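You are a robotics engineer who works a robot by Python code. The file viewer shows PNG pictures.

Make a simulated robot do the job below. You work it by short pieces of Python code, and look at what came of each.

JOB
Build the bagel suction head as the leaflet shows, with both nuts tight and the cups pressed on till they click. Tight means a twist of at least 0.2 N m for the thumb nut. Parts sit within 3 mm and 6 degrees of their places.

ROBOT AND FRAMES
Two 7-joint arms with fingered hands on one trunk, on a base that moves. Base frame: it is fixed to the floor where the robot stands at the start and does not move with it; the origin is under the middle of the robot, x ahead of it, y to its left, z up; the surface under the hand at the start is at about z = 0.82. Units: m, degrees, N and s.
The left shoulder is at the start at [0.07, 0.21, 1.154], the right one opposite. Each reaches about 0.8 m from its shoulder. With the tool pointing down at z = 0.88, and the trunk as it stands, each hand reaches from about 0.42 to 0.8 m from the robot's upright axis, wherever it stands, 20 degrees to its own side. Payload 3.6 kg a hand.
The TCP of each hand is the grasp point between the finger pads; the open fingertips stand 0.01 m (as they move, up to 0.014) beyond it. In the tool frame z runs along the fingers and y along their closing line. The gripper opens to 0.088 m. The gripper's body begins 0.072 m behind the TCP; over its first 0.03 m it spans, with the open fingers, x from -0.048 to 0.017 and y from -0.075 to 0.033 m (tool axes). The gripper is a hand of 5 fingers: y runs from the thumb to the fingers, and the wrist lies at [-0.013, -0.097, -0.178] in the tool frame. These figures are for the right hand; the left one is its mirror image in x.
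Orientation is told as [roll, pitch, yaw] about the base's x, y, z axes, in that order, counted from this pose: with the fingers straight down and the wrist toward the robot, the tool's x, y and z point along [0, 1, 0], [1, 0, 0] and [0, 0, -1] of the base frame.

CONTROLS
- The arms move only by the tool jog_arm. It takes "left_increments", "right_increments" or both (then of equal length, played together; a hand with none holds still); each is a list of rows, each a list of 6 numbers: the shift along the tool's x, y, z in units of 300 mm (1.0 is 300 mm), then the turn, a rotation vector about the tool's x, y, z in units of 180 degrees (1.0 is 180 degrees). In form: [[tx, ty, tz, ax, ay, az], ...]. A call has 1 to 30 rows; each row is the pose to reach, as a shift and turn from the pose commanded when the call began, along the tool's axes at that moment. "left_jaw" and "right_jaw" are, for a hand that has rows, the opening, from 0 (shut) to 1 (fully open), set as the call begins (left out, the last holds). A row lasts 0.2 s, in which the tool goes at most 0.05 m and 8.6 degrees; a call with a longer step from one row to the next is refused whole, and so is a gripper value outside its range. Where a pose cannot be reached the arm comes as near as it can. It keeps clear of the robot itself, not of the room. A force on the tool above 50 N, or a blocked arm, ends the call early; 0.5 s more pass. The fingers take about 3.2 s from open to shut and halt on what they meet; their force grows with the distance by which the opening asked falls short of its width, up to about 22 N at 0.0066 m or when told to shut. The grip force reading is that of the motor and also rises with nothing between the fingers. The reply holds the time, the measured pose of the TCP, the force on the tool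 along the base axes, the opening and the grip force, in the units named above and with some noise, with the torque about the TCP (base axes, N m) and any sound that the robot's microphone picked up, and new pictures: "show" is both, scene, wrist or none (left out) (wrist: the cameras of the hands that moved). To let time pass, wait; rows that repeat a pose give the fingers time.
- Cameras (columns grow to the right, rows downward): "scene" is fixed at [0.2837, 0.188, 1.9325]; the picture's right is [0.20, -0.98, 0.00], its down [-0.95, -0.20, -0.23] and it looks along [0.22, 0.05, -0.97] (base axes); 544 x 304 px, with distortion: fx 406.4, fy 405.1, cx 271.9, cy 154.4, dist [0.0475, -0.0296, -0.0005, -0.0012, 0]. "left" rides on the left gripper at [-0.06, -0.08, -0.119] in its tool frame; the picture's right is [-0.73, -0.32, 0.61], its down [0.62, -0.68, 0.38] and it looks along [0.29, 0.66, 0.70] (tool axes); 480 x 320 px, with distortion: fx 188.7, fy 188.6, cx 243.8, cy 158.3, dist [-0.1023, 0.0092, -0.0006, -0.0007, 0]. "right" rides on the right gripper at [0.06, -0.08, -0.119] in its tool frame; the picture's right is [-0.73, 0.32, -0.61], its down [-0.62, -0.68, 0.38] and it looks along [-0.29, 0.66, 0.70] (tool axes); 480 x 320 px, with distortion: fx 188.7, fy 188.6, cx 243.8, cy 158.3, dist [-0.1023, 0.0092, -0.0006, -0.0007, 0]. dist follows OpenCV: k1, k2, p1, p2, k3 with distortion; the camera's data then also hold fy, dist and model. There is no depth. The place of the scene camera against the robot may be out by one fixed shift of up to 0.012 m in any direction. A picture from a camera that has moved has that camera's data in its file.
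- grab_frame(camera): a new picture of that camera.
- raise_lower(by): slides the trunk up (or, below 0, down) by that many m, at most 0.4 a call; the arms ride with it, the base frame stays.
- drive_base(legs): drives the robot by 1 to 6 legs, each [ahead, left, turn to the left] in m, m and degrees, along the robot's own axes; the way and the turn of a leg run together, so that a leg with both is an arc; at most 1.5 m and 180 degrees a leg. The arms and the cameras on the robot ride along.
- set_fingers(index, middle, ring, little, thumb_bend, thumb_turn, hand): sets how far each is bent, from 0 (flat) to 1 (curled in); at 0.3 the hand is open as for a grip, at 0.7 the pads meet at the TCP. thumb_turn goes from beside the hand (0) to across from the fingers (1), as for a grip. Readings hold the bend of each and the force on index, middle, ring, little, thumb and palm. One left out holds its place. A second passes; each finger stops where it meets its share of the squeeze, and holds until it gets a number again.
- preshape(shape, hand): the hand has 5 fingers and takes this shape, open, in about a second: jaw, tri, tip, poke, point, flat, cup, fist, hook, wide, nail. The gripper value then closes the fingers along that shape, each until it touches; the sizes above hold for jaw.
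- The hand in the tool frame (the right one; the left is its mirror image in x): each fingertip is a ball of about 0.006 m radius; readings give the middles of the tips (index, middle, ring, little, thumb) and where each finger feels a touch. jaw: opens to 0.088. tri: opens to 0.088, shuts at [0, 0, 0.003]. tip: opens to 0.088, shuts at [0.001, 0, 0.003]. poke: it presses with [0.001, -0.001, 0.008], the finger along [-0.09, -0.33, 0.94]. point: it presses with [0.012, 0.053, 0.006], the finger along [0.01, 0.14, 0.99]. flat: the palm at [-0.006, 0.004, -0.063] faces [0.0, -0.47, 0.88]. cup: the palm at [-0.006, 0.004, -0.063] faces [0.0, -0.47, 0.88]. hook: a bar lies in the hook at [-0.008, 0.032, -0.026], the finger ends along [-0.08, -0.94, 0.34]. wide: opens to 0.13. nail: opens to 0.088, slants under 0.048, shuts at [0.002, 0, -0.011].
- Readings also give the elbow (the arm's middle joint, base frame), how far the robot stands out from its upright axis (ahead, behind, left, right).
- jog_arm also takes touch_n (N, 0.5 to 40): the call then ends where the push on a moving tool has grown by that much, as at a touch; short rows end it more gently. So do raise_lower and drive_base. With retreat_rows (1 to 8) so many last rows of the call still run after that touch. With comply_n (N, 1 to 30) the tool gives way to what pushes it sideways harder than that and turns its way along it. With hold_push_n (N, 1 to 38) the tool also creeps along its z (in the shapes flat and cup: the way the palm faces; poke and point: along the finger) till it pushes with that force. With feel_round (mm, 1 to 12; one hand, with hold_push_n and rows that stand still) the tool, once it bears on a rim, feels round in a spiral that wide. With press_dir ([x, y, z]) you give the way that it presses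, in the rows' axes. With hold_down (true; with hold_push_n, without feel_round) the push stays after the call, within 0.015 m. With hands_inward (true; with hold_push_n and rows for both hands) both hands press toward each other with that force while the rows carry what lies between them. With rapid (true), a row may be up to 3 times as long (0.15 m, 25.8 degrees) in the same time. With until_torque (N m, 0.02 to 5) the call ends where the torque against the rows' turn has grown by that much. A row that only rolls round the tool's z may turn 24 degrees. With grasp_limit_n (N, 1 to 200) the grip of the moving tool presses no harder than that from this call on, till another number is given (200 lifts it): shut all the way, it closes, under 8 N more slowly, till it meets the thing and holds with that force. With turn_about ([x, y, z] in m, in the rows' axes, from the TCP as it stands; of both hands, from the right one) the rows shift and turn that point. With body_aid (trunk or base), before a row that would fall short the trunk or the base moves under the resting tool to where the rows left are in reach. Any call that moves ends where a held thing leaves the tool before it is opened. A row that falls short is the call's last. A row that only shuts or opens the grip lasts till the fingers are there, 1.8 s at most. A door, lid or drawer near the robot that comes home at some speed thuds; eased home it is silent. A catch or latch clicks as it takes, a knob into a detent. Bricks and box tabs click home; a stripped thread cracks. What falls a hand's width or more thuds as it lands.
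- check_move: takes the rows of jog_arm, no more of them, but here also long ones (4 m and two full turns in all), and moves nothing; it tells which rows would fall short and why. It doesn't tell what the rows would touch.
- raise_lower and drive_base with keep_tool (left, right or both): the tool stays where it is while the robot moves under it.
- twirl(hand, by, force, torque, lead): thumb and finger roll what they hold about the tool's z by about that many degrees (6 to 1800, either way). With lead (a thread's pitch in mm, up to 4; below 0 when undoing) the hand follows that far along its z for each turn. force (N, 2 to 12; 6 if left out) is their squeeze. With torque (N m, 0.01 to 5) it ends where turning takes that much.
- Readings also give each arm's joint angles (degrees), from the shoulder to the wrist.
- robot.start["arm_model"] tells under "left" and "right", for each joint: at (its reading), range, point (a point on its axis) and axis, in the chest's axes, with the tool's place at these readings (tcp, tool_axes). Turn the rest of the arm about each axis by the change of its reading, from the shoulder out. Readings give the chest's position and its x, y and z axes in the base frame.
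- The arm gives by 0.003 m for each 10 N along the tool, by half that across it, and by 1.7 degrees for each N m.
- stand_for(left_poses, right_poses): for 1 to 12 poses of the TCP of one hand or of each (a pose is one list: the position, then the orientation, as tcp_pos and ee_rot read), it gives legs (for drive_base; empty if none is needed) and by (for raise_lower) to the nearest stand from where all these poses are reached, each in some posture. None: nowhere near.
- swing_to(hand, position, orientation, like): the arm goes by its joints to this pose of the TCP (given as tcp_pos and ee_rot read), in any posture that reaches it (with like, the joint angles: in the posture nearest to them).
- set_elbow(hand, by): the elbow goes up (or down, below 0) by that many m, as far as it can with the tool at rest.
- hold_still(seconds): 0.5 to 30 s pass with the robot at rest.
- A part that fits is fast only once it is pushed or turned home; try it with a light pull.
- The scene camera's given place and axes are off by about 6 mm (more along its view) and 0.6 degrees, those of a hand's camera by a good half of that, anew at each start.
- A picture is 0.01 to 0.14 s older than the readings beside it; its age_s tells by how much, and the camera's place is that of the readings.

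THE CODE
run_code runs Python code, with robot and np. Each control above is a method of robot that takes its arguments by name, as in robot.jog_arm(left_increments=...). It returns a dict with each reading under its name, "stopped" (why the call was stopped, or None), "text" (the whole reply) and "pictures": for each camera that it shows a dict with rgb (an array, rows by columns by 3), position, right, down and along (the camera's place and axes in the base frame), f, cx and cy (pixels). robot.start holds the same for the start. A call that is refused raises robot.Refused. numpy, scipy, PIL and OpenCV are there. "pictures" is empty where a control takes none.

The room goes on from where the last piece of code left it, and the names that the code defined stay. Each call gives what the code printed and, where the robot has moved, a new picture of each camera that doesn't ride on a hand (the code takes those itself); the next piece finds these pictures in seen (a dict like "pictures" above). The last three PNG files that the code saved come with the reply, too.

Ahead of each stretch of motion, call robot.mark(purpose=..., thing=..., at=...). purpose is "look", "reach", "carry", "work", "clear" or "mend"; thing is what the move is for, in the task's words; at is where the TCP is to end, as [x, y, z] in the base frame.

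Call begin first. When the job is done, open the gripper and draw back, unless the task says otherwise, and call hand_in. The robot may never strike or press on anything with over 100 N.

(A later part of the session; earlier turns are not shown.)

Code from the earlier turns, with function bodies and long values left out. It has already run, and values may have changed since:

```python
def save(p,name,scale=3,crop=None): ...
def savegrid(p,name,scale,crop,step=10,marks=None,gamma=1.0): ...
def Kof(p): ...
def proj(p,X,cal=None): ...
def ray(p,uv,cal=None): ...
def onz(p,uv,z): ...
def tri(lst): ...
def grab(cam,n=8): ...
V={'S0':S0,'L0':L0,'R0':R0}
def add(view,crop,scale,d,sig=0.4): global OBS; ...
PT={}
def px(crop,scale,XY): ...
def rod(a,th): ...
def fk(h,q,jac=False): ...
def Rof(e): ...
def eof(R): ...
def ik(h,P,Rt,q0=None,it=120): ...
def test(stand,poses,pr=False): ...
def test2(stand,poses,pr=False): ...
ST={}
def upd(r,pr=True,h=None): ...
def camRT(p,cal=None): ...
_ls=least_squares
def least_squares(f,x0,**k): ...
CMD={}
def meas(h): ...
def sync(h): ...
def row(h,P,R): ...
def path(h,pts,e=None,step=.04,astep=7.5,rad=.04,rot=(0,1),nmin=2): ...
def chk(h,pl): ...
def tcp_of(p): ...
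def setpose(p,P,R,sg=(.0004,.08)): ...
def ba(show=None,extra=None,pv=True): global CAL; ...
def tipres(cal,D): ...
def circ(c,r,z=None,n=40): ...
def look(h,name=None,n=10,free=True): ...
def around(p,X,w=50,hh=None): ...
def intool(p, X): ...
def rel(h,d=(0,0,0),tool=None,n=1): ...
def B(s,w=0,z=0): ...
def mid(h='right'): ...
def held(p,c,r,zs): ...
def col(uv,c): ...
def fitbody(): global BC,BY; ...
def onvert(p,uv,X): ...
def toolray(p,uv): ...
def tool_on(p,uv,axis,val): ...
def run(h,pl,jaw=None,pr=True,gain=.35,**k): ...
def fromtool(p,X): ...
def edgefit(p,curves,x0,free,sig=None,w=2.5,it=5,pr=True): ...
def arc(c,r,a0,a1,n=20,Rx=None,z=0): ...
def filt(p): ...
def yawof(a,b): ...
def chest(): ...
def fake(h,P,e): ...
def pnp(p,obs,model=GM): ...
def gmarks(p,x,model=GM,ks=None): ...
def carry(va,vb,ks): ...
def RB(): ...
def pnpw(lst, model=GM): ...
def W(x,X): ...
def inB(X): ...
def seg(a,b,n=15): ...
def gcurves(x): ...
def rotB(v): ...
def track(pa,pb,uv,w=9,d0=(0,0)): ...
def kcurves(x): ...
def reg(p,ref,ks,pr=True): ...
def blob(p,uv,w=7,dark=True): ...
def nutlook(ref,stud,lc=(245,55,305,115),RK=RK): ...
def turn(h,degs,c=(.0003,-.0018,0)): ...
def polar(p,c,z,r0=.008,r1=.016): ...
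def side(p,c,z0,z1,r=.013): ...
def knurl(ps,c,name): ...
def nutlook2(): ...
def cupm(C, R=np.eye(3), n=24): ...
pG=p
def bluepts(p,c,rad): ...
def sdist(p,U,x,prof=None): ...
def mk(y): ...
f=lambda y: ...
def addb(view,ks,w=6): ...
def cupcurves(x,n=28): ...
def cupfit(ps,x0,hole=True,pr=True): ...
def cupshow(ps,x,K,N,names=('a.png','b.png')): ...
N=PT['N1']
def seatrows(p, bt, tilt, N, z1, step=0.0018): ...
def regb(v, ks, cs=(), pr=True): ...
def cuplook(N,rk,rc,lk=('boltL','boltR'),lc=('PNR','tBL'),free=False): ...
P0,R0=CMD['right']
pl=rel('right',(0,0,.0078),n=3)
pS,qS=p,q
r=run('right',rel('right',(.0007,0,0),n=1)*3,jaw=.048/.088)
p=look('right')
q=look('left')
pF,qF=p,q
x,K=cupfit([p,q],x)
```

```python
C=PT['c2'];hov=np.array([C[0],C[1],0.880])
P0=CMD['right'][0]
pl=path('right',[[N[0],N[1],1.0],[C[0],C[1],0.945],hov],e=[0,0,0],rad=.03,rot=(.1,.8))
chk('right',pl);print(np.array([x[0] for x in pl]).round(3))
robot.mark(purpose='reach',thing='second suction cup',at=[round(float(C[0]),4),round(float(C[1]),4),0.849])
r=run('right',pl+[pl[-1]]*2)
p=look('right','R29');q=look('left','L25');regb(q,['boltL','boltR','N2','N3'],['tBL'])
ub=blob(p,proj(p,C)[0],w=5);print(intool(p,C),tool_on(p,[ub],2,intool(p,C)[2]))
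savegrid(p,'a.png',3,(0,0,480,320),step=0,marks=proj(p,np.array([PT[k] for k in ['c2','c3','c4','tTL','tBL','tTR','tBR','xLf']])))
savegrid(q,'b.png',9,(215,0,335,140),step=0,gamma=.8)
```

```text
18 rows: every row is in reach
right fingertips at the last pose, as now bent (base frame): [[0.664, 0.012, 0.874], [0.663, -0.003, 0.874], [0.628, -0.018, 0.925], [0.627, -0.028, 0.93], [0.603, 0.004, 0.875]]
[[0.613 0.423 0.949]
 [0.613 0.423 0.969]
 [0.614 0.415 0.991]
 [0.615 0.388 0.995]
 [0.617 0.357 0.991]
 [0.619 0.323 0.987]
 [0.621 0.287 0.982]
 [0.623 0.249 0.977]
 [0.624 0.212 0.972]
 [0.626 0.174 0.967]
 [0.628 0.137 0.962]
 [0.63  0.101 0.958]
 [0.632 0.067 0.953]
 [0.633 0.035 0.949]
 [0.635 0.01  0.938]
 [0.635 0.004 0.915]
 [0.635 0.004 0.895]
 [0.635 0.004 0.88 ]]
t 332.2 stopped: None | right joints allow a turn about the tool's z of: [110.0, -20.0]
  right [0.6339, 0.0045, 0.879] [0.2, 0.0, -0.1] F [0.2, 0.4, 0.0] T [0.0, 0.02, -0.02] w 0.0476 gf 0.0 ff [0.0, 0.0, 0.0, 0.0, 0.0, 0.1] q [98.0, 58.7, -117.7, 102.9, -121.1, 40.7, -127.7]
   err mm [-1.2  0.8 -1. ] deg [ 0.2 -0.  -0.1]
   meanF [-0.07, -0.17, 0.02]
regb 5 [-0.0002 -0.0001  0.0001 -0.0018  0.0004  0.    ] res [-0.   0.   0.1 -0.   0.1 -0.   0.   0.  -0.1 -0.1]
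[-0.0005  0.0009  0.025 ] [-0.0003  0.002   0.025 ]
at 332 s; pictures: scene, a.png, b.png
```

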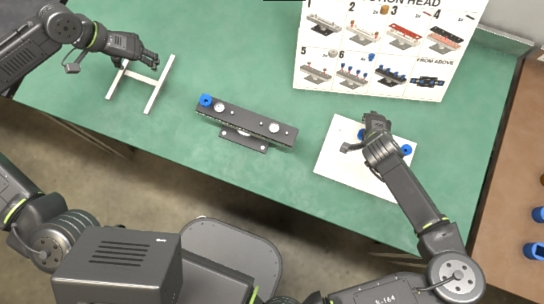

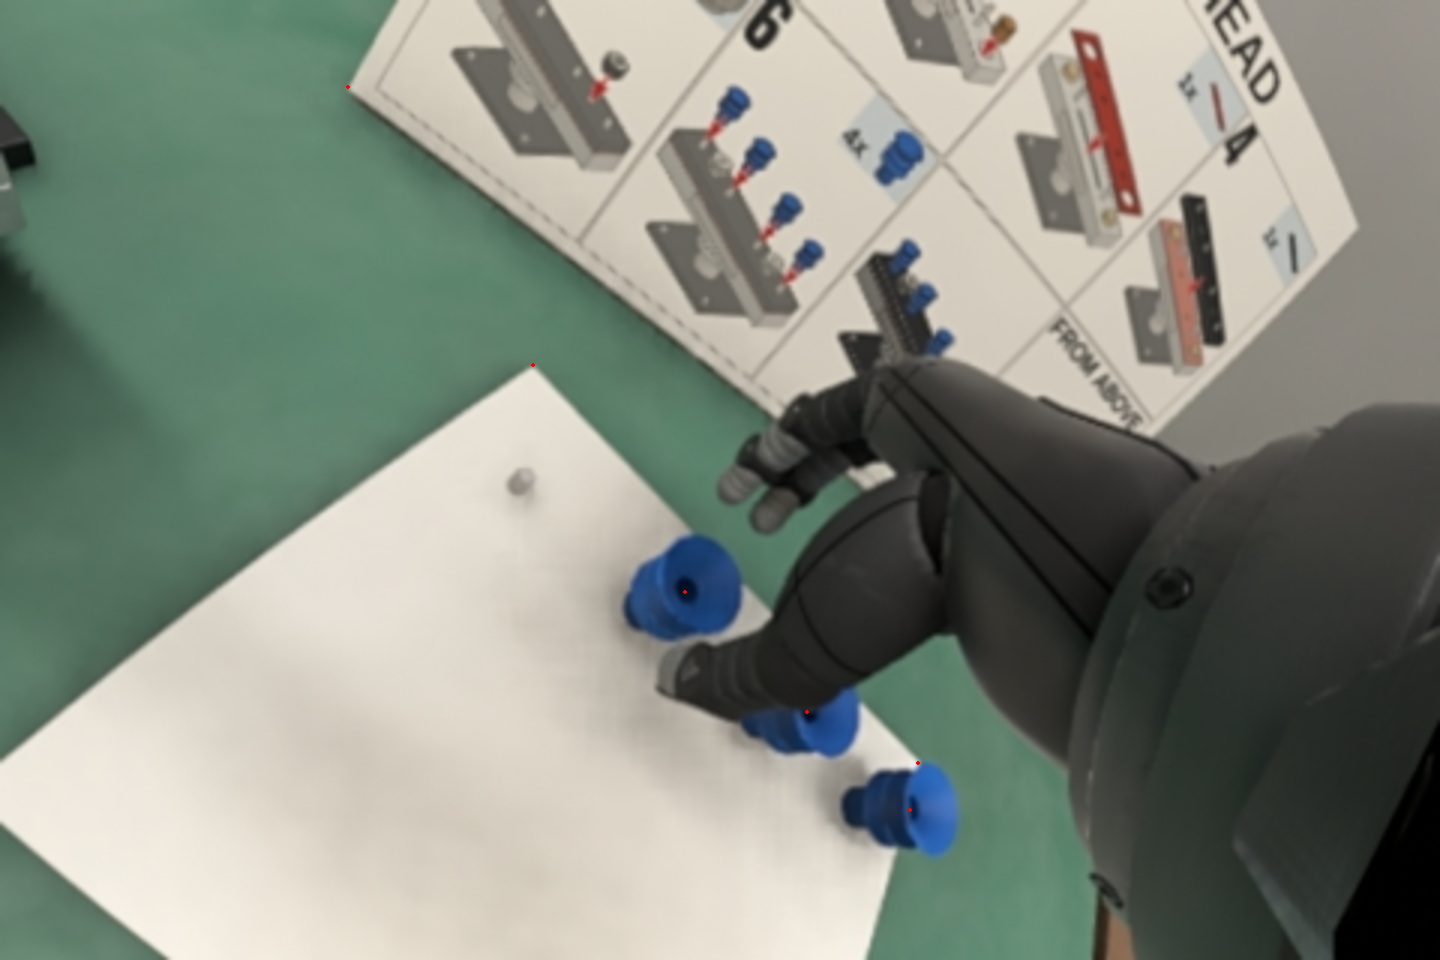

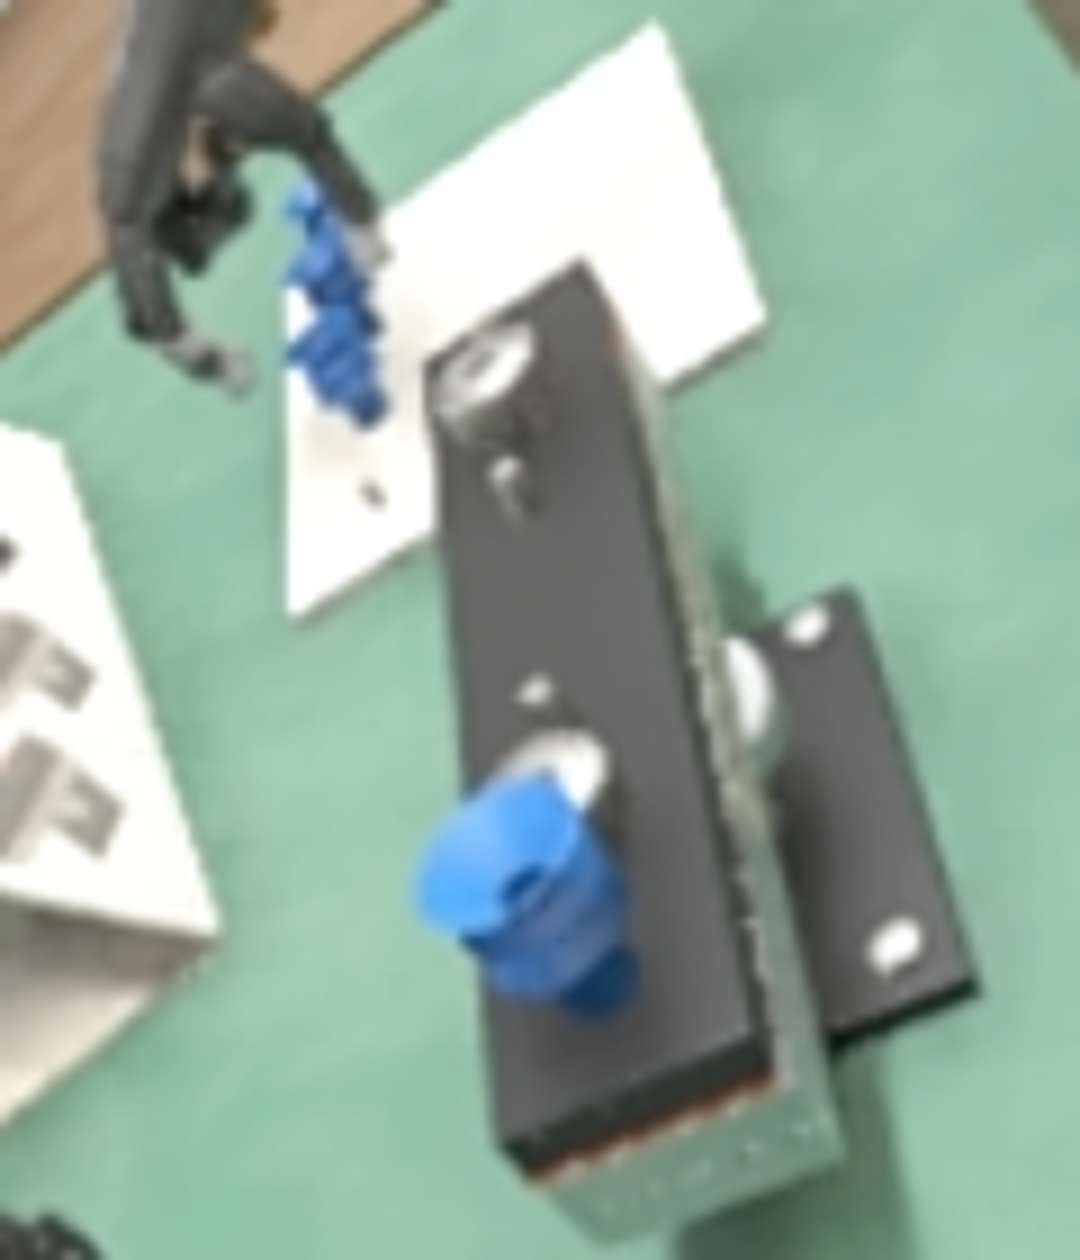

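```python
P0,R0=CMD['right']
pl=path('right',[P0+R0@np.array([.0006,.0004,.0293])],nmin=4)
r=run('right',pl+[pl[-1]]*2,jaw=.040/.088)
p=look('right');ub=blob(p,proj(p,C)[0],w=7);print(ub,intool(p,C),tool_on(p,[ub],2,-.0046))
savegrid(p,'a.png',10,(195,135,295,235),step=0,gamma=.7)
pPre=p
```

```text
t 333.5 stopped: None | right joints allow a turn about the tool's z of: [110.0, -10.0]
  right [0.6331, 0.0045, 0.8486] [0.2, 0.0, -0.1] F [-0.2, -0.1, -0.9] T [0.0, -0.02, -0.01] w 0.0402 gf 0.1 ff [0.1, 0.0, 0.0, 0.0, 0.0, 0.0] q [93.8, 57.4, -117.7, 100.7, -125.4, 38.0, -124.8]
   err mm [-2.  -0.1 -1.8] deg [ 0.2 -0.  -0.1]
   meanF [-0.13, -0.03, -0.21]
[247.5439 188.4684] [-0.0006  0.0014 -0.005 ] [-0.0008  0.001  -0.0046]
at 334 s; pictures: scene, a.png
```

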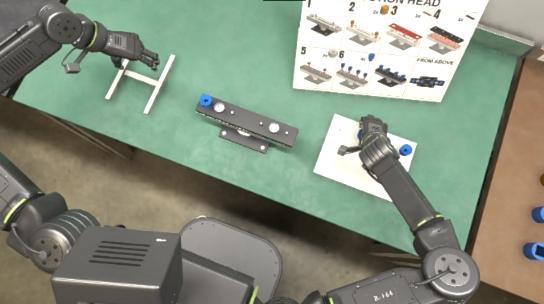

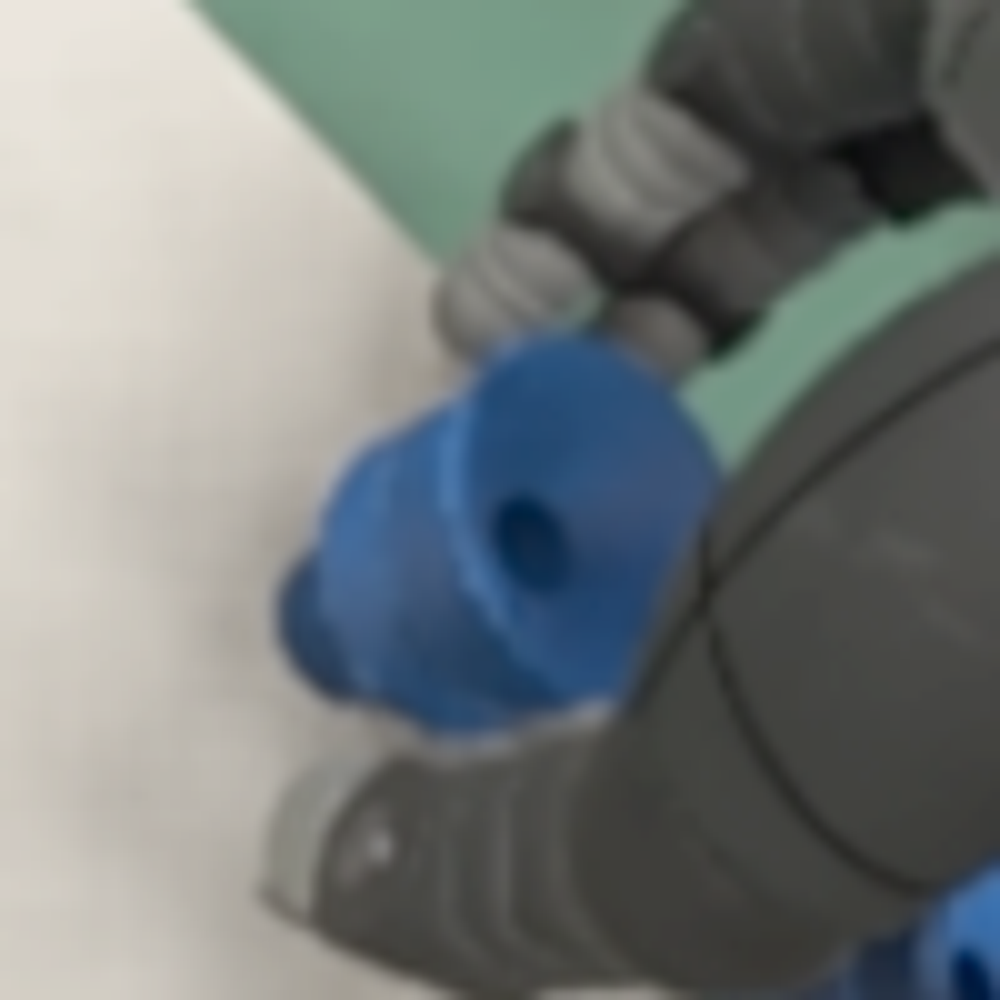

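```python
r=run('right',rel('right',tool=(0,-.0003,0),n=1)*5,jaw=.010/.088,grasp_limit_n=12)
p=look('right',free=False);ub=blob(p,ub,w=7);print(ub,tool_on(p,[ub],2,-.0046))
def handfit(p,zb=.0240,pr=True):
    # the cup's pose in the tool from the hand's own camera, its height in the tool given
    U=bluepts(p,np.array([244,189]),44);uh=blob(p,(248,188),w=7)
    def X(y):
        b=fromtool(p,[y[0],y[1],zb]);a=fromtool(p,[y[2],y[3],zb-.0292])-b;a/=np.linalg.norm(a)
        return np.r_[b,-np.arcsin(a[1]),np.arcsin(a[0])]
    h=tool_on(p,[uh],2,zb-.0292);y=np.r_[h[:2],h[:2]]
    for th in(2.5,1.5,.9,.7):
        K=U[abs(sdist(p,U,X(y)))<th]
        y=_ls(lambda y:np.r_[sdist(p,K,X(y)),np.tile((y[2:]-h[:2])*1200,8)],y,loss='cauchy',f_scale=.4,x_scale=1e-3).x
    if pr:print('base',(y[:2]*1000).round(1),'hole',(y[2:]*1000).round(1),'top leans (tool x,y) deg',np.degrees((y[2:]-y[:2])/.0292).round(1),len(K))
    return y
for nm,v,zb in(('upright pre',pPre,.0244),('grip2',p,.0244),('grip1',pG,.0244),('hover1',V['R28'],.0240),('snapped (expect 0.3,3.3)',pS,.0240),('free (0.3,3.5)',pF,.0255)):
    print(nm,end=' ');handfit(v,zb)
savegrid(p,'a.png',10,(195,135,295,235),step=0,gamma=.7)
```

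```text
t 335.4 stopped: None | right joints allow a turn about the tool's z of: [110.0, -10.0]
  right [0.6331, 0.0045, 0.8485] [0.2, 0.0, -0.1] F [-0.2, 1.2, 0.0] T [-0.04, 0.0, 0.01] w 0.0185 gf 12.0 ff [6.0, 6.4, 0.0, 0.1, 11.7, 0.0] q [93.8, 57.4, -117.7, 100.7, -125.4, 38.0, -124.7]
   err mm [-1.  -0.  -1.2] deg [ 0.2 -0.  -0.1]
   touch [[0.0065, 0.0124, 0.0036], [-0.0058, 0.0118, 0.0031], None, None, [0.0004, -0.0142, 0.0018]]
   meanF [-0.03, 0.09, -0.35]
[247.1171 187.7932] [-0.0002  0.0012 -0.0046]
upright pre base [-0.8  0.4] hole [-0.8  0.7] top leans (tool x,y) deg [0.1 0.6] 89
grip2 base [-0.8  0.1] hole [-0.3  1.2] top leans (tool x,y) deg [1.  2.2] 62
grip1 base [-0.5 -0.1] hole [-1.1  2.7] top leans (tool x,y) deg [-1.2  5.5] 68
hover1 base [-1.  -0.3] hole [-1.  2.] top leans (tool x,y) deg [0.1 4.5] 54
snapped (expect 0.3,3.3) base [ 0.6 -1.2] hole [-0.4  2.1] top leans (tool x,y) deg [-2.   6.4] 62
free (0.3,3.5) base [ 1.5 -1.4] hole [0.  1.3] top leans (tool x,y) deg [-3.   5.4] 80
at 335 s; pictures: scene, a.png
```

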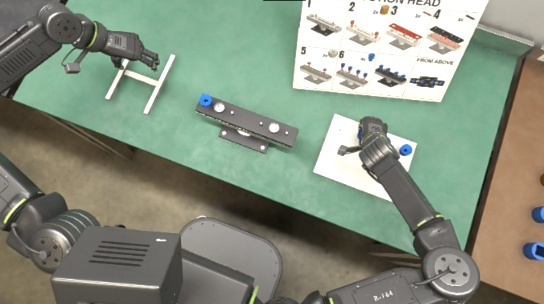

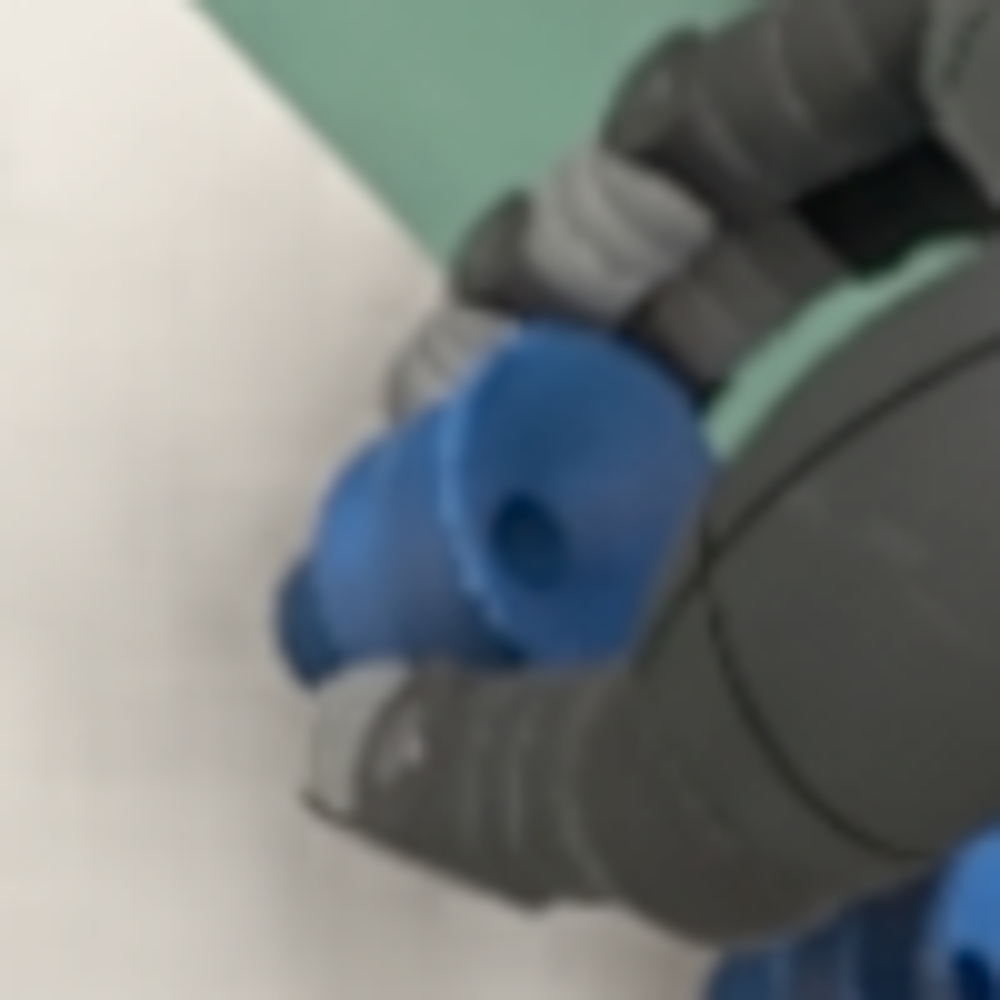

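```python
N=PT['N2'];E=[0,-1.5,0];bt=np.array([-.0008,0,.024])
hov=N+[0,0,.006]-Rof(E)@bt
P0=CMD['right'][0]
pl=path('right',[[P0[0],P0[1],0.962],[hov[0],hov[1],0.982],hov],e=E,rad=.045,rot=(.2,.9))
chk('right',pl)
robot.mark(purpose='carry',thing='second suction cup',at=[round(float(hov[0]),4),round(float(hov[1]),4),0.934])
r=run('right',pl+[pl[-1]]*2,jaw=0,grasp_limit_n=200)
p,q,x=cuplook(N,['boltL','boltR','N3','N4'],['PFL','tTL','tBL'],lc=['tBL'],free=True);V['R30']=p
y=handfit(p)
x1,K1=cupfit([p,q],np.r_[PT['N1']-[0,0,.0125],0,0]);print('cup1',(x1[:3]-PT['N1'])*1000)
savegrid(p,'c.png',6,(120,80,340,280),step=0,marks=np.vstack([proj(p,c) for c in cupcurves(np.r_[PT['N1']-[0,0,.0125],0,0])]),gamma=.7)
```

```text
16 rows: every row is in reach
right fingertips at the last pose, as now bent (base frame): [[0.618, 0.362, 0.949], [0.619, 0.347, 0.949], [0.596, 0.332, 1.006], [0.595, 0.323, 1.011], [0.585, 0.354, 0.949]]
t 340.0 stopped: None | right joints allow a turn about the tool's z of: [60.0, -50.0]
  right [0.6035, 0.3548, 0.9531] [0.1, -1.3, -0.2] F [-0.2, -0.3, -0.1] T [-0.01, -0.02, 0.02] w 0.0173 gf 21.7 ff [11.4, 12.6, 0.1, 0.0, 21.4, 0.0] q [107.8, 8.2, -111.7, 107.8, -119.6, 68.8, -79.2]
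   err mm [1.7 0.7 1.4] deg [ 0.1  0.2 -0.2]
   touch [[0.005, 0.0136, 0.0028], [-0.0037, 0.0132, 0.0038], None, None, [0.0009, -0.0126, 0.0016]]
   meanF [0.03, 0.06, -0.09]
regb 5 [ 0.0004  0.0001 -0.0004 -0.0008 -0.0009 -0.0006] res [ 0.1  0.  -0.   0.   0.  -0.1 -0.2  0.1  0.2 -0. ]
regb 3 [ 0.0002  0.0001  0.0002 -0.0012  0.0001 -0.0003] res [-0.1  0.1  0.2 -0.  -0.1 -0.1]
cup base [0.6039 0.3554 0.9295] tilt deg [1.3 0.9] n [56, 62] [119, 67] med 0.15 hole px [247.85 187.17]
base-N mm [1.5406 2.0883 7.7439] in tool [ 0.001  -0.0002  0.023 ] N in tool [-0.0011 -0.0019  0.0307]
base [0.5 0.2] hole [-0.1  1.9] top leans (tool x,y) deg [-1.2  3.3] 56
cup base [0.6132 0.423  0.9096] tilt deg [ 1.3 -0.6] n [108, 66] [122, 72] med 0.18 hole px [176.39 139.03]
cup1 [ -0.4575   0.8818 -12.1316]
at 340 s; pictures: scene, a.png, b.png, c.png
```

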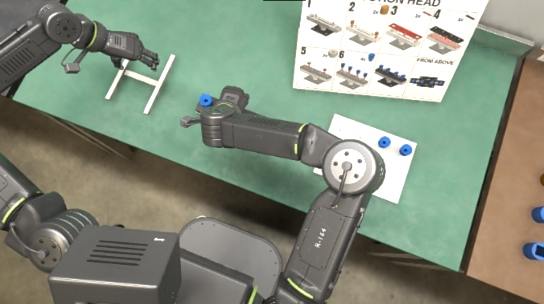

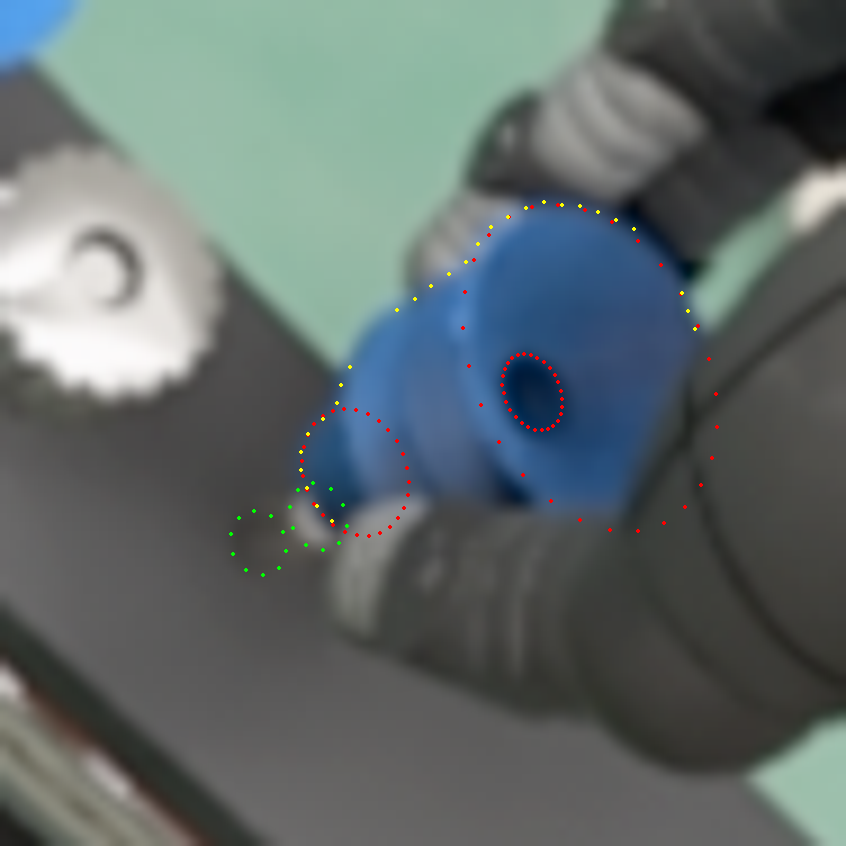

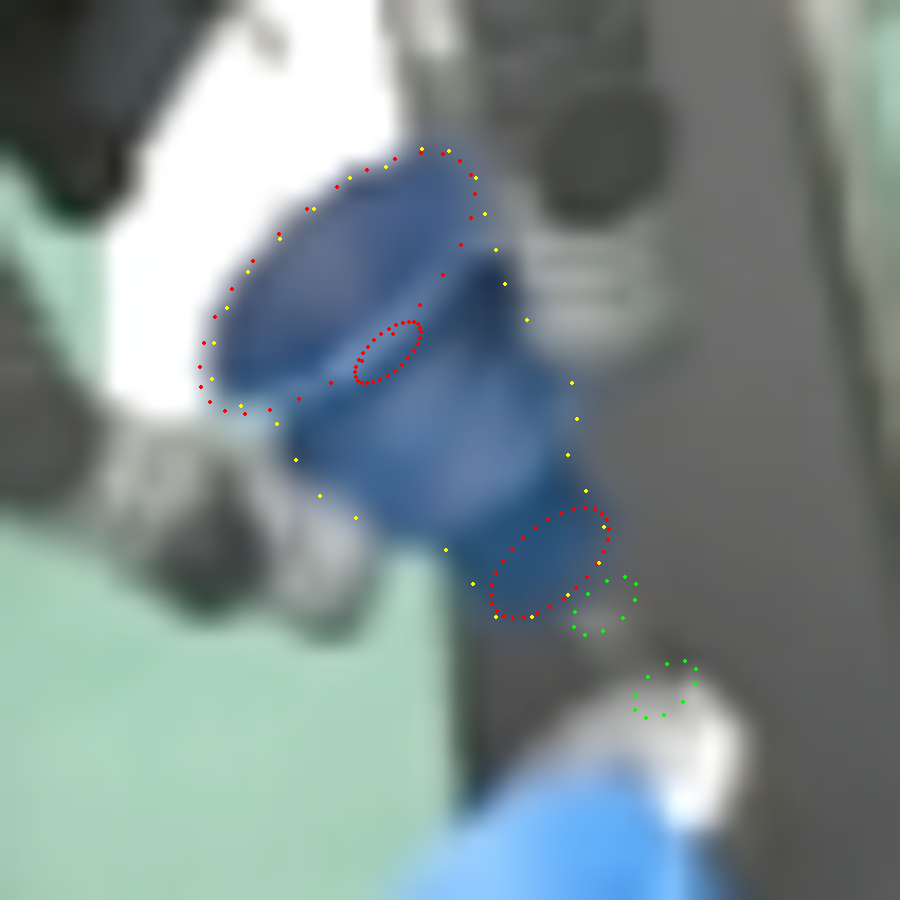

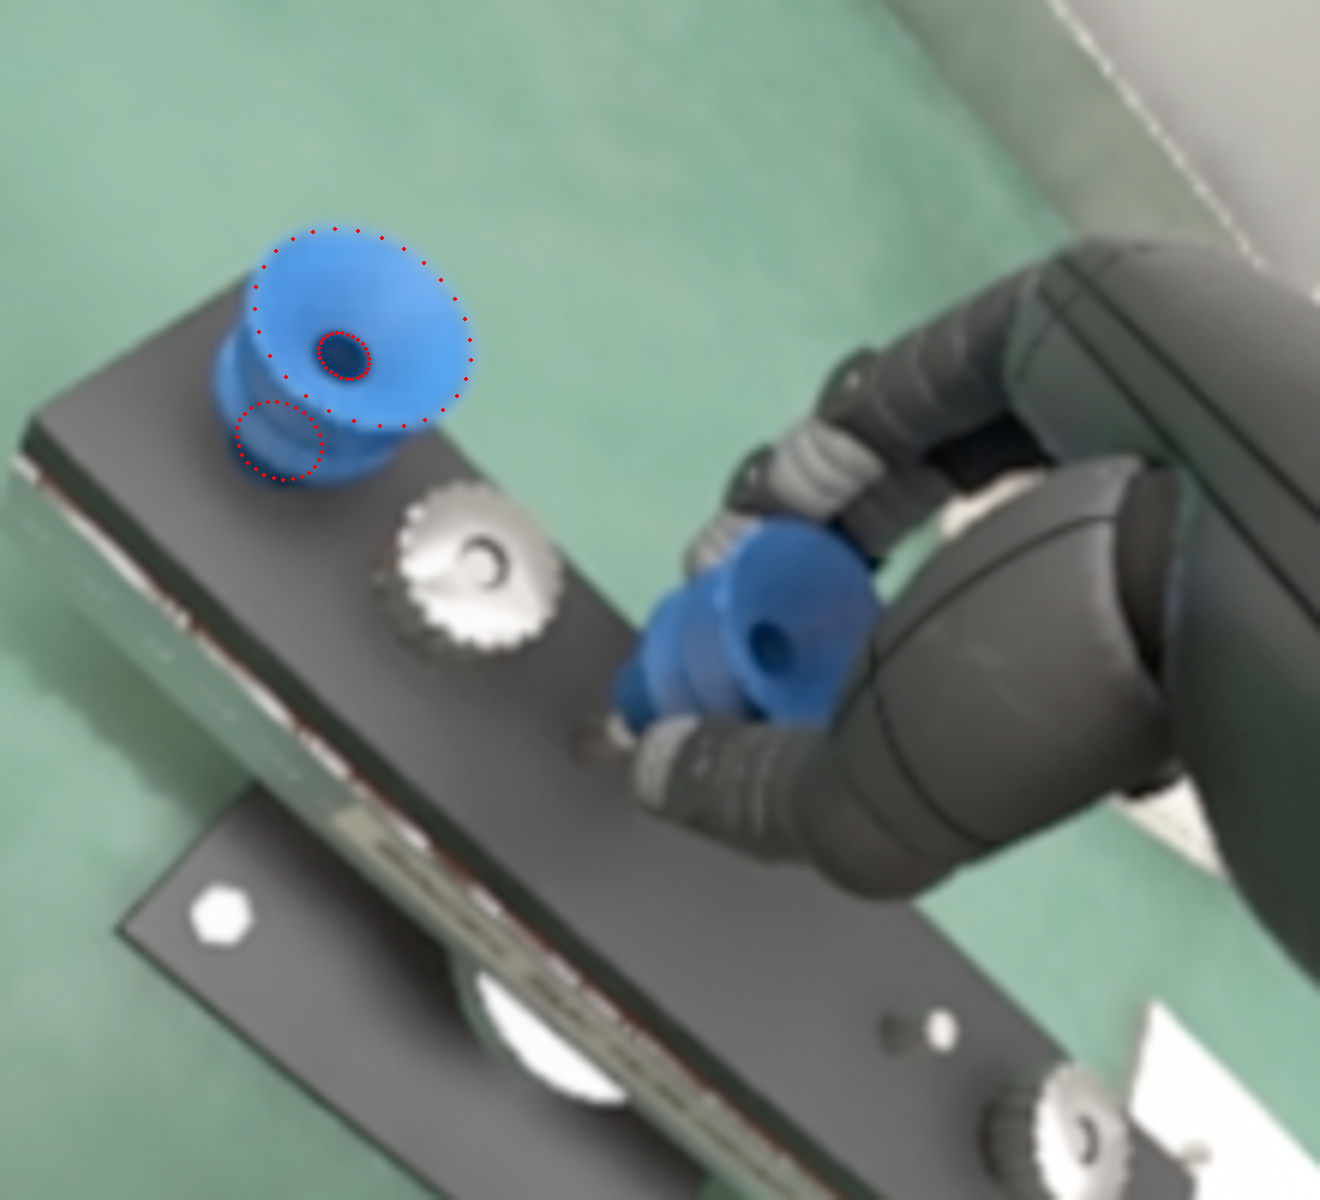

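```python
def seat(p,bt,tilt,N,thing):
    pl=seatrows(p,np.array(bt),np.radians(tilt),N,.9105,step=.002)
    r=run('right',pl,touch_n=4,gain=0)
    if r['stopped'] and meas('right')[0][2]>.938: print('EARLY CONTACT');return False
    P0,R0=CMD['right'];robot.mark(purpose='work',thing=thing,at=[round(float(P0[0]),4),round(float(P0[1]),4),0.932])
    z=meas('right')[0][2];n=int(round((z-.9265)/.0012));snap='heard' in r['text']
    r=run('right',[(P0+[0,0,-.0012*i],R0) for i in range(1,n+1)],touch_n=14,gain=0)
    snap=snap or 'heard' in r['text']
    if not snap: print('NO CLICK');return False
    up=(r['right_force'][2]+3)/1.65e3
    pl=rel('right',(0,0,up),n=3);r=run('right',pl+[pl[-1]]*3,gain=0);return True
ok=seat(p,[-.0003,.0004,.0237],[0,0],N,'second suction cup')
p,q,x=cuplook(N,['boltL','boltR','N3','N4'],['PFL','tTL','tBL'],lc=['tBL'])
```

```text
t 342.0 stopped: None | right joints allow a turn about the tool's z of: [60.0, -50.0]
  right [0.6024, 0.3527, 0.9378] [0.2, -1.3, -0.2] F [-0.8, 1.9, 0.9] T [0.0, 0.03, 0.01] w 0.0173 gf 22.1 ff [10.7, 10.4, 0.0, 0.1, 20.9, 0.0] q [106.1, 8.0, -113.0, 108.1, -122.0, 68.3, -77.6]
   err mm [ 2.3 -1.2  2.3] deg [ 0.2  0.2 -0.2]
   touch [[0.0061, 0.0134, 0.0034], [-0.0065, 0.0126, 0.0023], None, None, [0.0009, -0.0126, 0.0018]]
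t 344.1 stopped: None | right joints allow a turn about the tool's z of: [70.0, -50.0] ; heard: snap
  right [0.6001, 0.3531, 0.9317] [0.2, -1.5, -0.2] F [1.3, 1.6, 12.2] T [0.01, 0.03, -0.01] w 0.0179 gf 22.2 ff [12.4, 13.5, 0.1, 0.0, 20.9, 0.0] q [105.4, 7.8, -113.5, 108.0, -123.1, 68.2, -77.0]
   err mm [-0.3 -0.7  3.7] deg [ 0.2  -0.   -0.19]
   touch [[0.0059, 0.0131, 0.0027], [-0.0061, 0.0134, 0.0026], None, None, [0.0, -0.0126, 0.0023]]
t 345.3 stopped: None | right joints allow a turn about the tool's z of: [60.0, -50.0]
  right [0.6012, 0.3529, 0.9324] [0.1, -1.3, -0.1] F [1.0, 3.1, -2.6] T [0.02, 0.02, 0.06] w 0.0179 gf 21.9 ff [11.6, 10.1, 0.1, 0.1, 19.4, 0.0] q [105.7, 7.8, -113.3, 108.2, -122.5, 68.4, -77.3]
   err mm [ 0.8 -1.2 -0.4] deg [ 0.1  0.2 -0.1]
   touch [[0.0065, 0.0132, 0.0032], [-0.0066, 0.0122, 0.0027], None, None, [0.0, -0.0135, 0.0022]]
   meanF [1.62, 2.74, -2.59]
regb 5 [ 0.0002  0.0008  0.0007  0.0008 -0.0011 -0.0008] res [-0.1  0.4 -0.  -0.  -0.6  0.1  1.  -0.3  0.2 -0.2]
regb 3 [ 0.0004  0.0001  0.0001 -0.0009 -0.0001 -0.0001] res [-0.1  0.   0.1  0.1 -0.1 -0.2]
cup base [0.6013 0.3552 0.9101] tilt deg [2.2 2.4] n [64, 37] [124, 56] med 0.17 hole px [248.07 186.98]
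base-N mm [ -1.086    1.8606 -11.6181] in tool [ 0.0014 -0.0006  0.0229] N in tool [-0.0005  0.0008  0.0113]
at 345 s; pictures: scene, a.png, b.png
```

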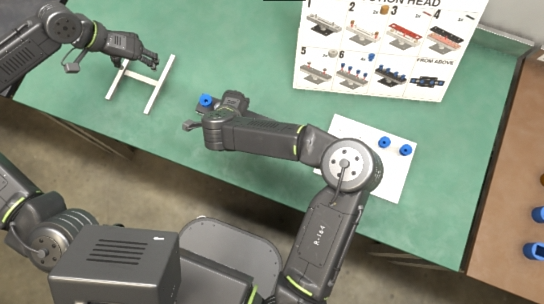

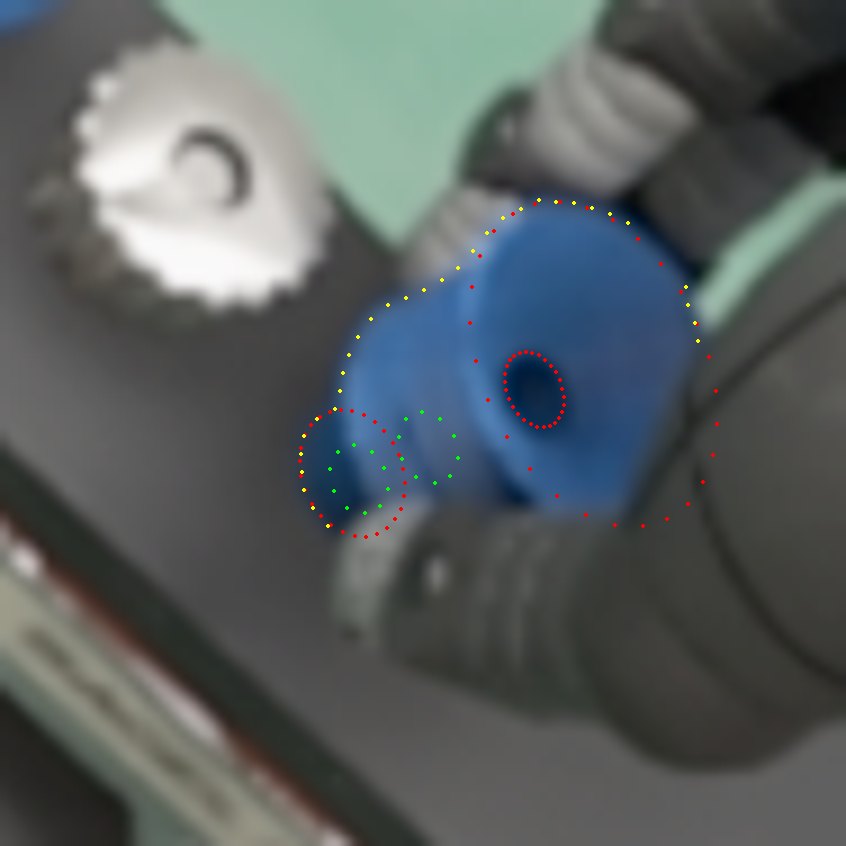

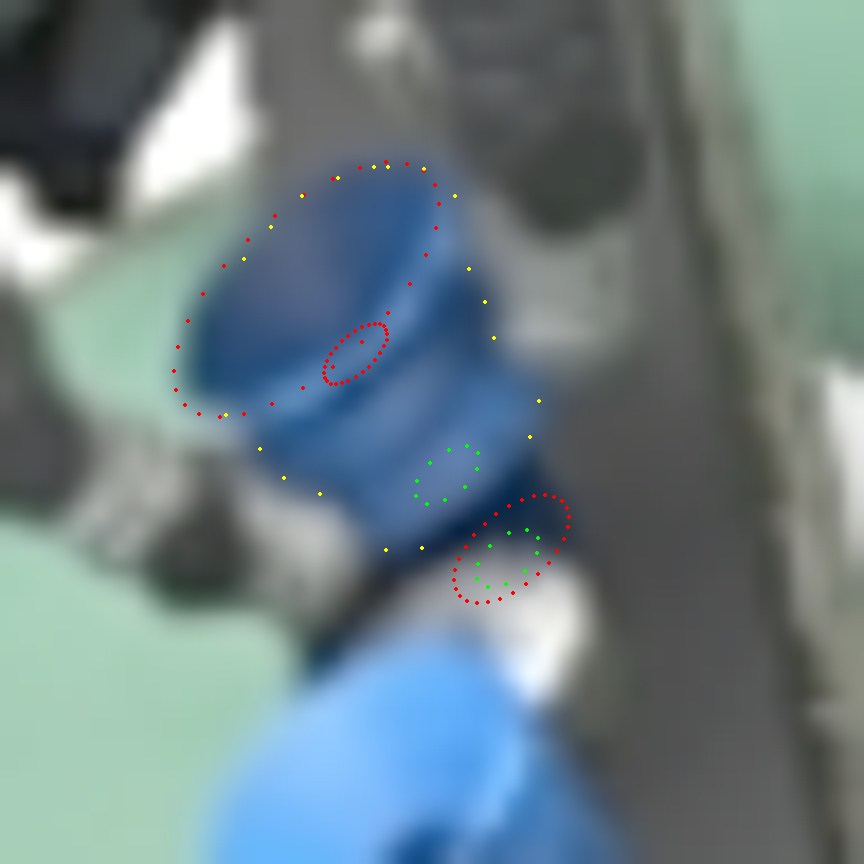

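```python
def fetch(Nprev,k,prev,thing):
    ps=grab('scene');C=PT[k];u0=proj(ps,C)[0];d=blob(ps,u0,w=2)-u0;print('scene check px',d)
    assert np.linalg.norm(d)<1
    robot.mark(purpose='clear',thing=prev,at=[round(float(Nprev[0]),4),round(float(Nprev[1]),4),0.975])
    r=run('right',rel('right',(.001,0,0),n=1)*3,jaw=.048/.088)
    g=np.array([C[0]-.0012,C[1]+.0004,0.8498])
    pl=path('right',[[Nprev[0],Nprev[1],1.0],[g[0],g[1],0.95],g],e=[0,0,0],rad=.03,rot=(.1,.8),step=.036)
    chk('right',pl);print(np.array([x[0] for x in pl]).round(3)[[0,1,2,3,-6,-5,-4,-3,-2,-1]])
    robot.mark(purpose='reach',thing=thing,at=[round(float(v),4) for v in g])
    r=run('right',pl+[pl[-1]]*2)
    p=look('right');ub=blob(p,proj(p,C)[0],w=7);ct=intool(p,C);hb=tool_on(p,[ub],2,ct[2]);print(ub,ct,hb)
    savegrid(p,'a.png',10,(195,135,295,235),step=0,gamma=.7)
    q=look('left');savegrid(q,'b.png',9,(215,0,335,140),step=0,gamma=.8)
    return p,ub,ct,hb
p,ub,ct,hb=fetch(PT['N2'],'c3','second suction cup','third suction cup')
```

```text
scene check px [-0.0495  0.2438]
t 346.5 stopped: None | right joints allow a turn about the tool's z of: [60.0, -50.0]
  right [0.6019, 0.3533, 0.9344] [0.1, -1.3, -0.2] F [0.3, 0.3, 0.2] T [0.04, 0.04, 0.01] w 0.0452 gf 0.1 ff [0.1, 0.1, 0.1, 0.1, 0.0, 0.0] q [105.8, 7.9, -113.2, 108.0, -122.4, 68.4, -77.5]
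   err mm [ 0.7 -0.3  0.8] deg [ 0.1  0.2 -0.2]
   meanF [0.38, 0.84, -0.28]
21 rows: every row is in reach
right fingertips at the last pose, as now bent (base frame): [[0.653, -0.049, 0.844], [0.653, -0.063, 0.845], [0.617, -0.077, 0.898], [0.617, -0.087, 0.903], [0.592, -0.055, 0.847]]
[[ 0.602  0.353  0.947]
 [ 0.602  0.353  0.964]
 [ 0.602  0.351  0.984]
 [ 0.603  0.333  0.997]
 [ 0.623 -0.044  0.947]
 [ 0.624 -0.055  0.924]
 [ 0.624 -0.055  0.9  ]
 [ 0.624 -0.055  0.879]
 [ 0.624 -0.055  0.863]
 [ 0.624 -0.055  0.85 ]]
t 352.1 stopped: None | right joints allow a turn about the tool's z of: [120.0, 0.0]
  right [0.6226, -0.056, 0.8482] [0.2, 0.0, -0.1] F [0.2, -0.4, 0.3] T [-0.04, -0.01, 0.0] w 0.0484 gf 0.0 ff [0.0, 0.0, 0.1, 0.1, 0.1, 0.1] q [98.9, 62.1, -125.2, 96.5, -116.3, 30.5, -136.7]
   err mm [-1.5 -0.8 -1.6] deg [ 0.2 -0.  -0.1]
   meanF [-0.09, 0.17, -0.38]
[248.7147 185.4633] [ 0.0002  0.0023 -0.0056] [-0.0003  0.0034 -0.0056]
at 352 s; pictures: scene, a.png, b.png
```

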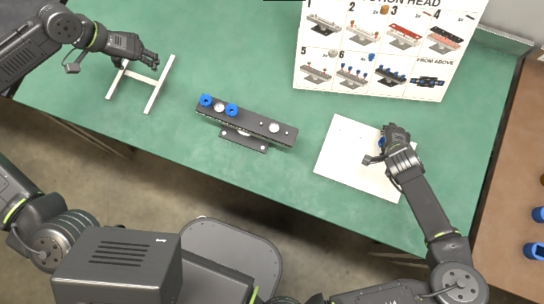

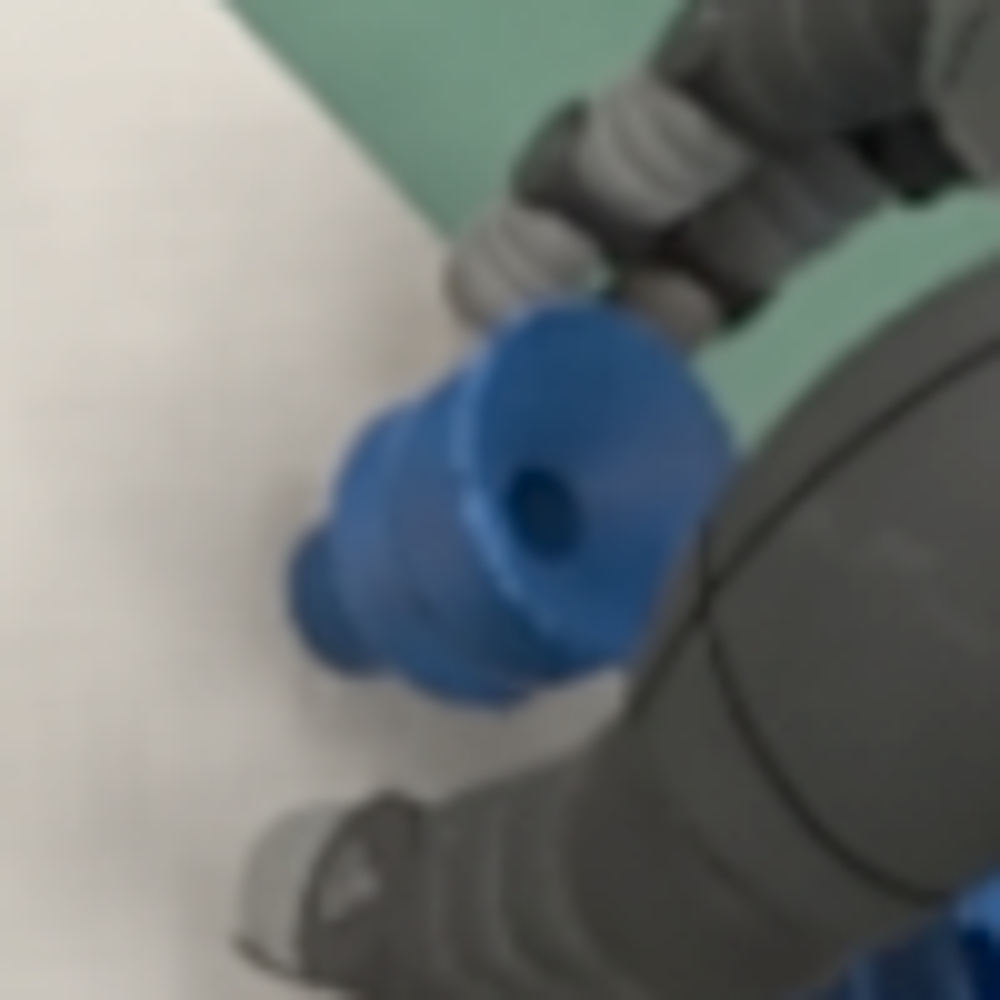

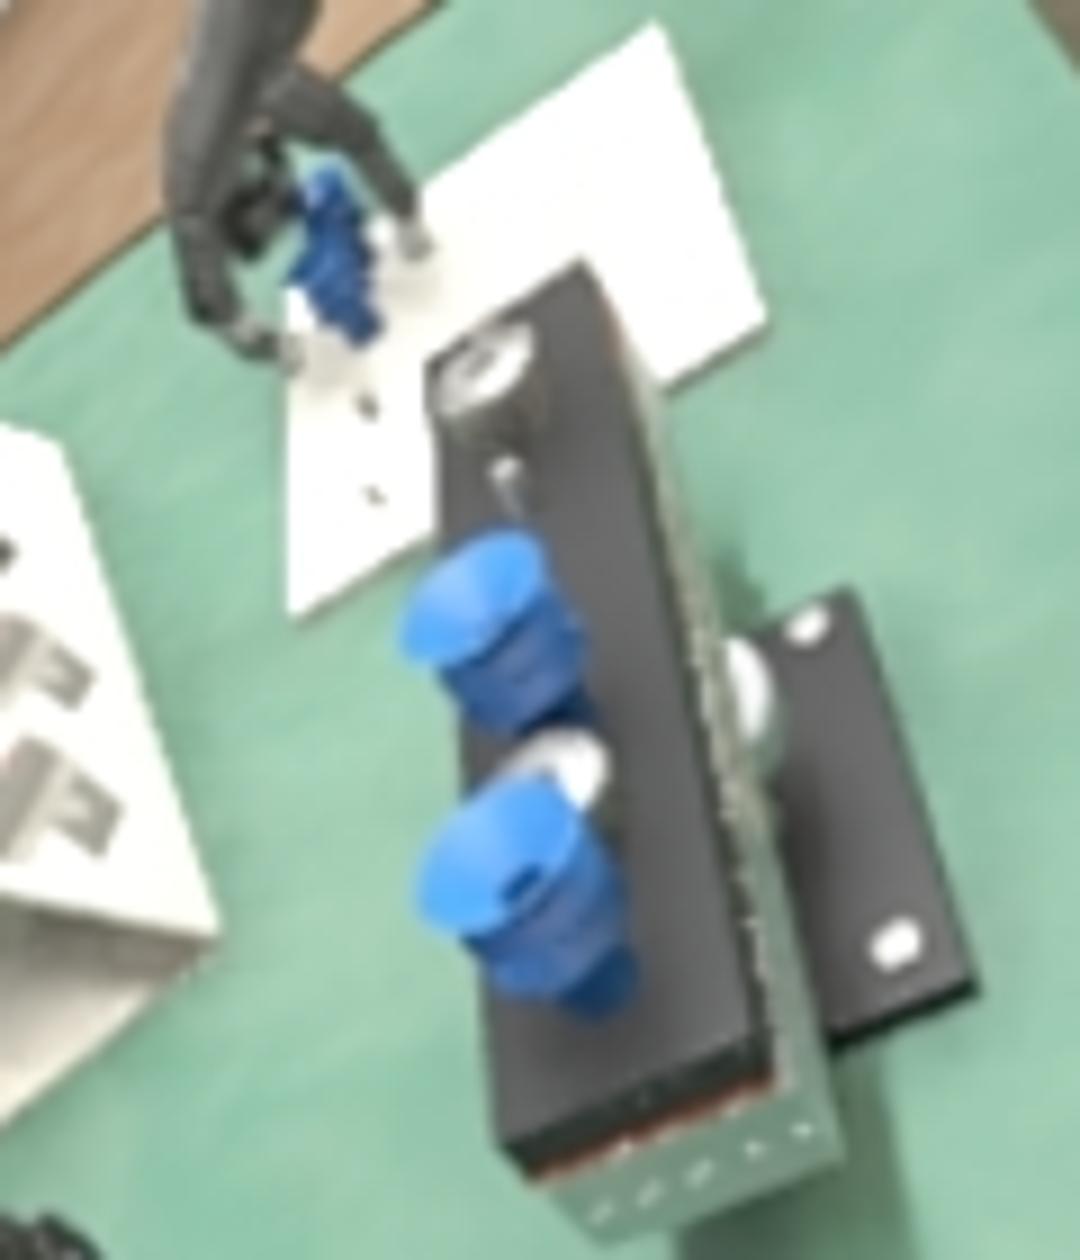

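```python
r=run('right',rel('right',tool=(.0002,.0017,-.0007),n=1)*5,jaw=.010/.088,grasp_limit_n=12)
p=look('right',free=False);ub=blob(p,(247.5,187.8),w=7);print(ub)
y=handfit(p,.0242)
savegrid(p,'a.png',10,(195,135,295,235),step=0,gamma=.7)
```

```text
t 353.7 stopped: None | right joints allow a turn about the tool's z of: [120.0, 0.0]
  right [0.6248, -0.055, 0.8483] [0.2, 0.0, -0.1] F [0.0, 0.0, 0.2] T [-0.03, -0.01, 0.03] w 0.0202 gf 12.2 ff [5.2, 5.0, 0.0, 0.0, 11.0, 0.0] q [99.0, 61.8, -125.1, 96.2, -115.8, 30.7, -137.0]
   err mm [-0.4  0.3 -1.6] deg [ 0.2 -0.  -0.1]
   touch [[0.0048, 0.0122, 0.0028], [-0.0058, 0.0124, 0.0032], None, None, [0.001, -0.0139, 0.0026]]
   meanF [-0.05, -0.33, -0.07]
[247.1712 188.029 ]
base [-0.4  0.4] hole [-0.2  0.9] top leans (tool x,y) deg [0.4 1. ] 60
at 354 s; pictures: scene, a.png
```

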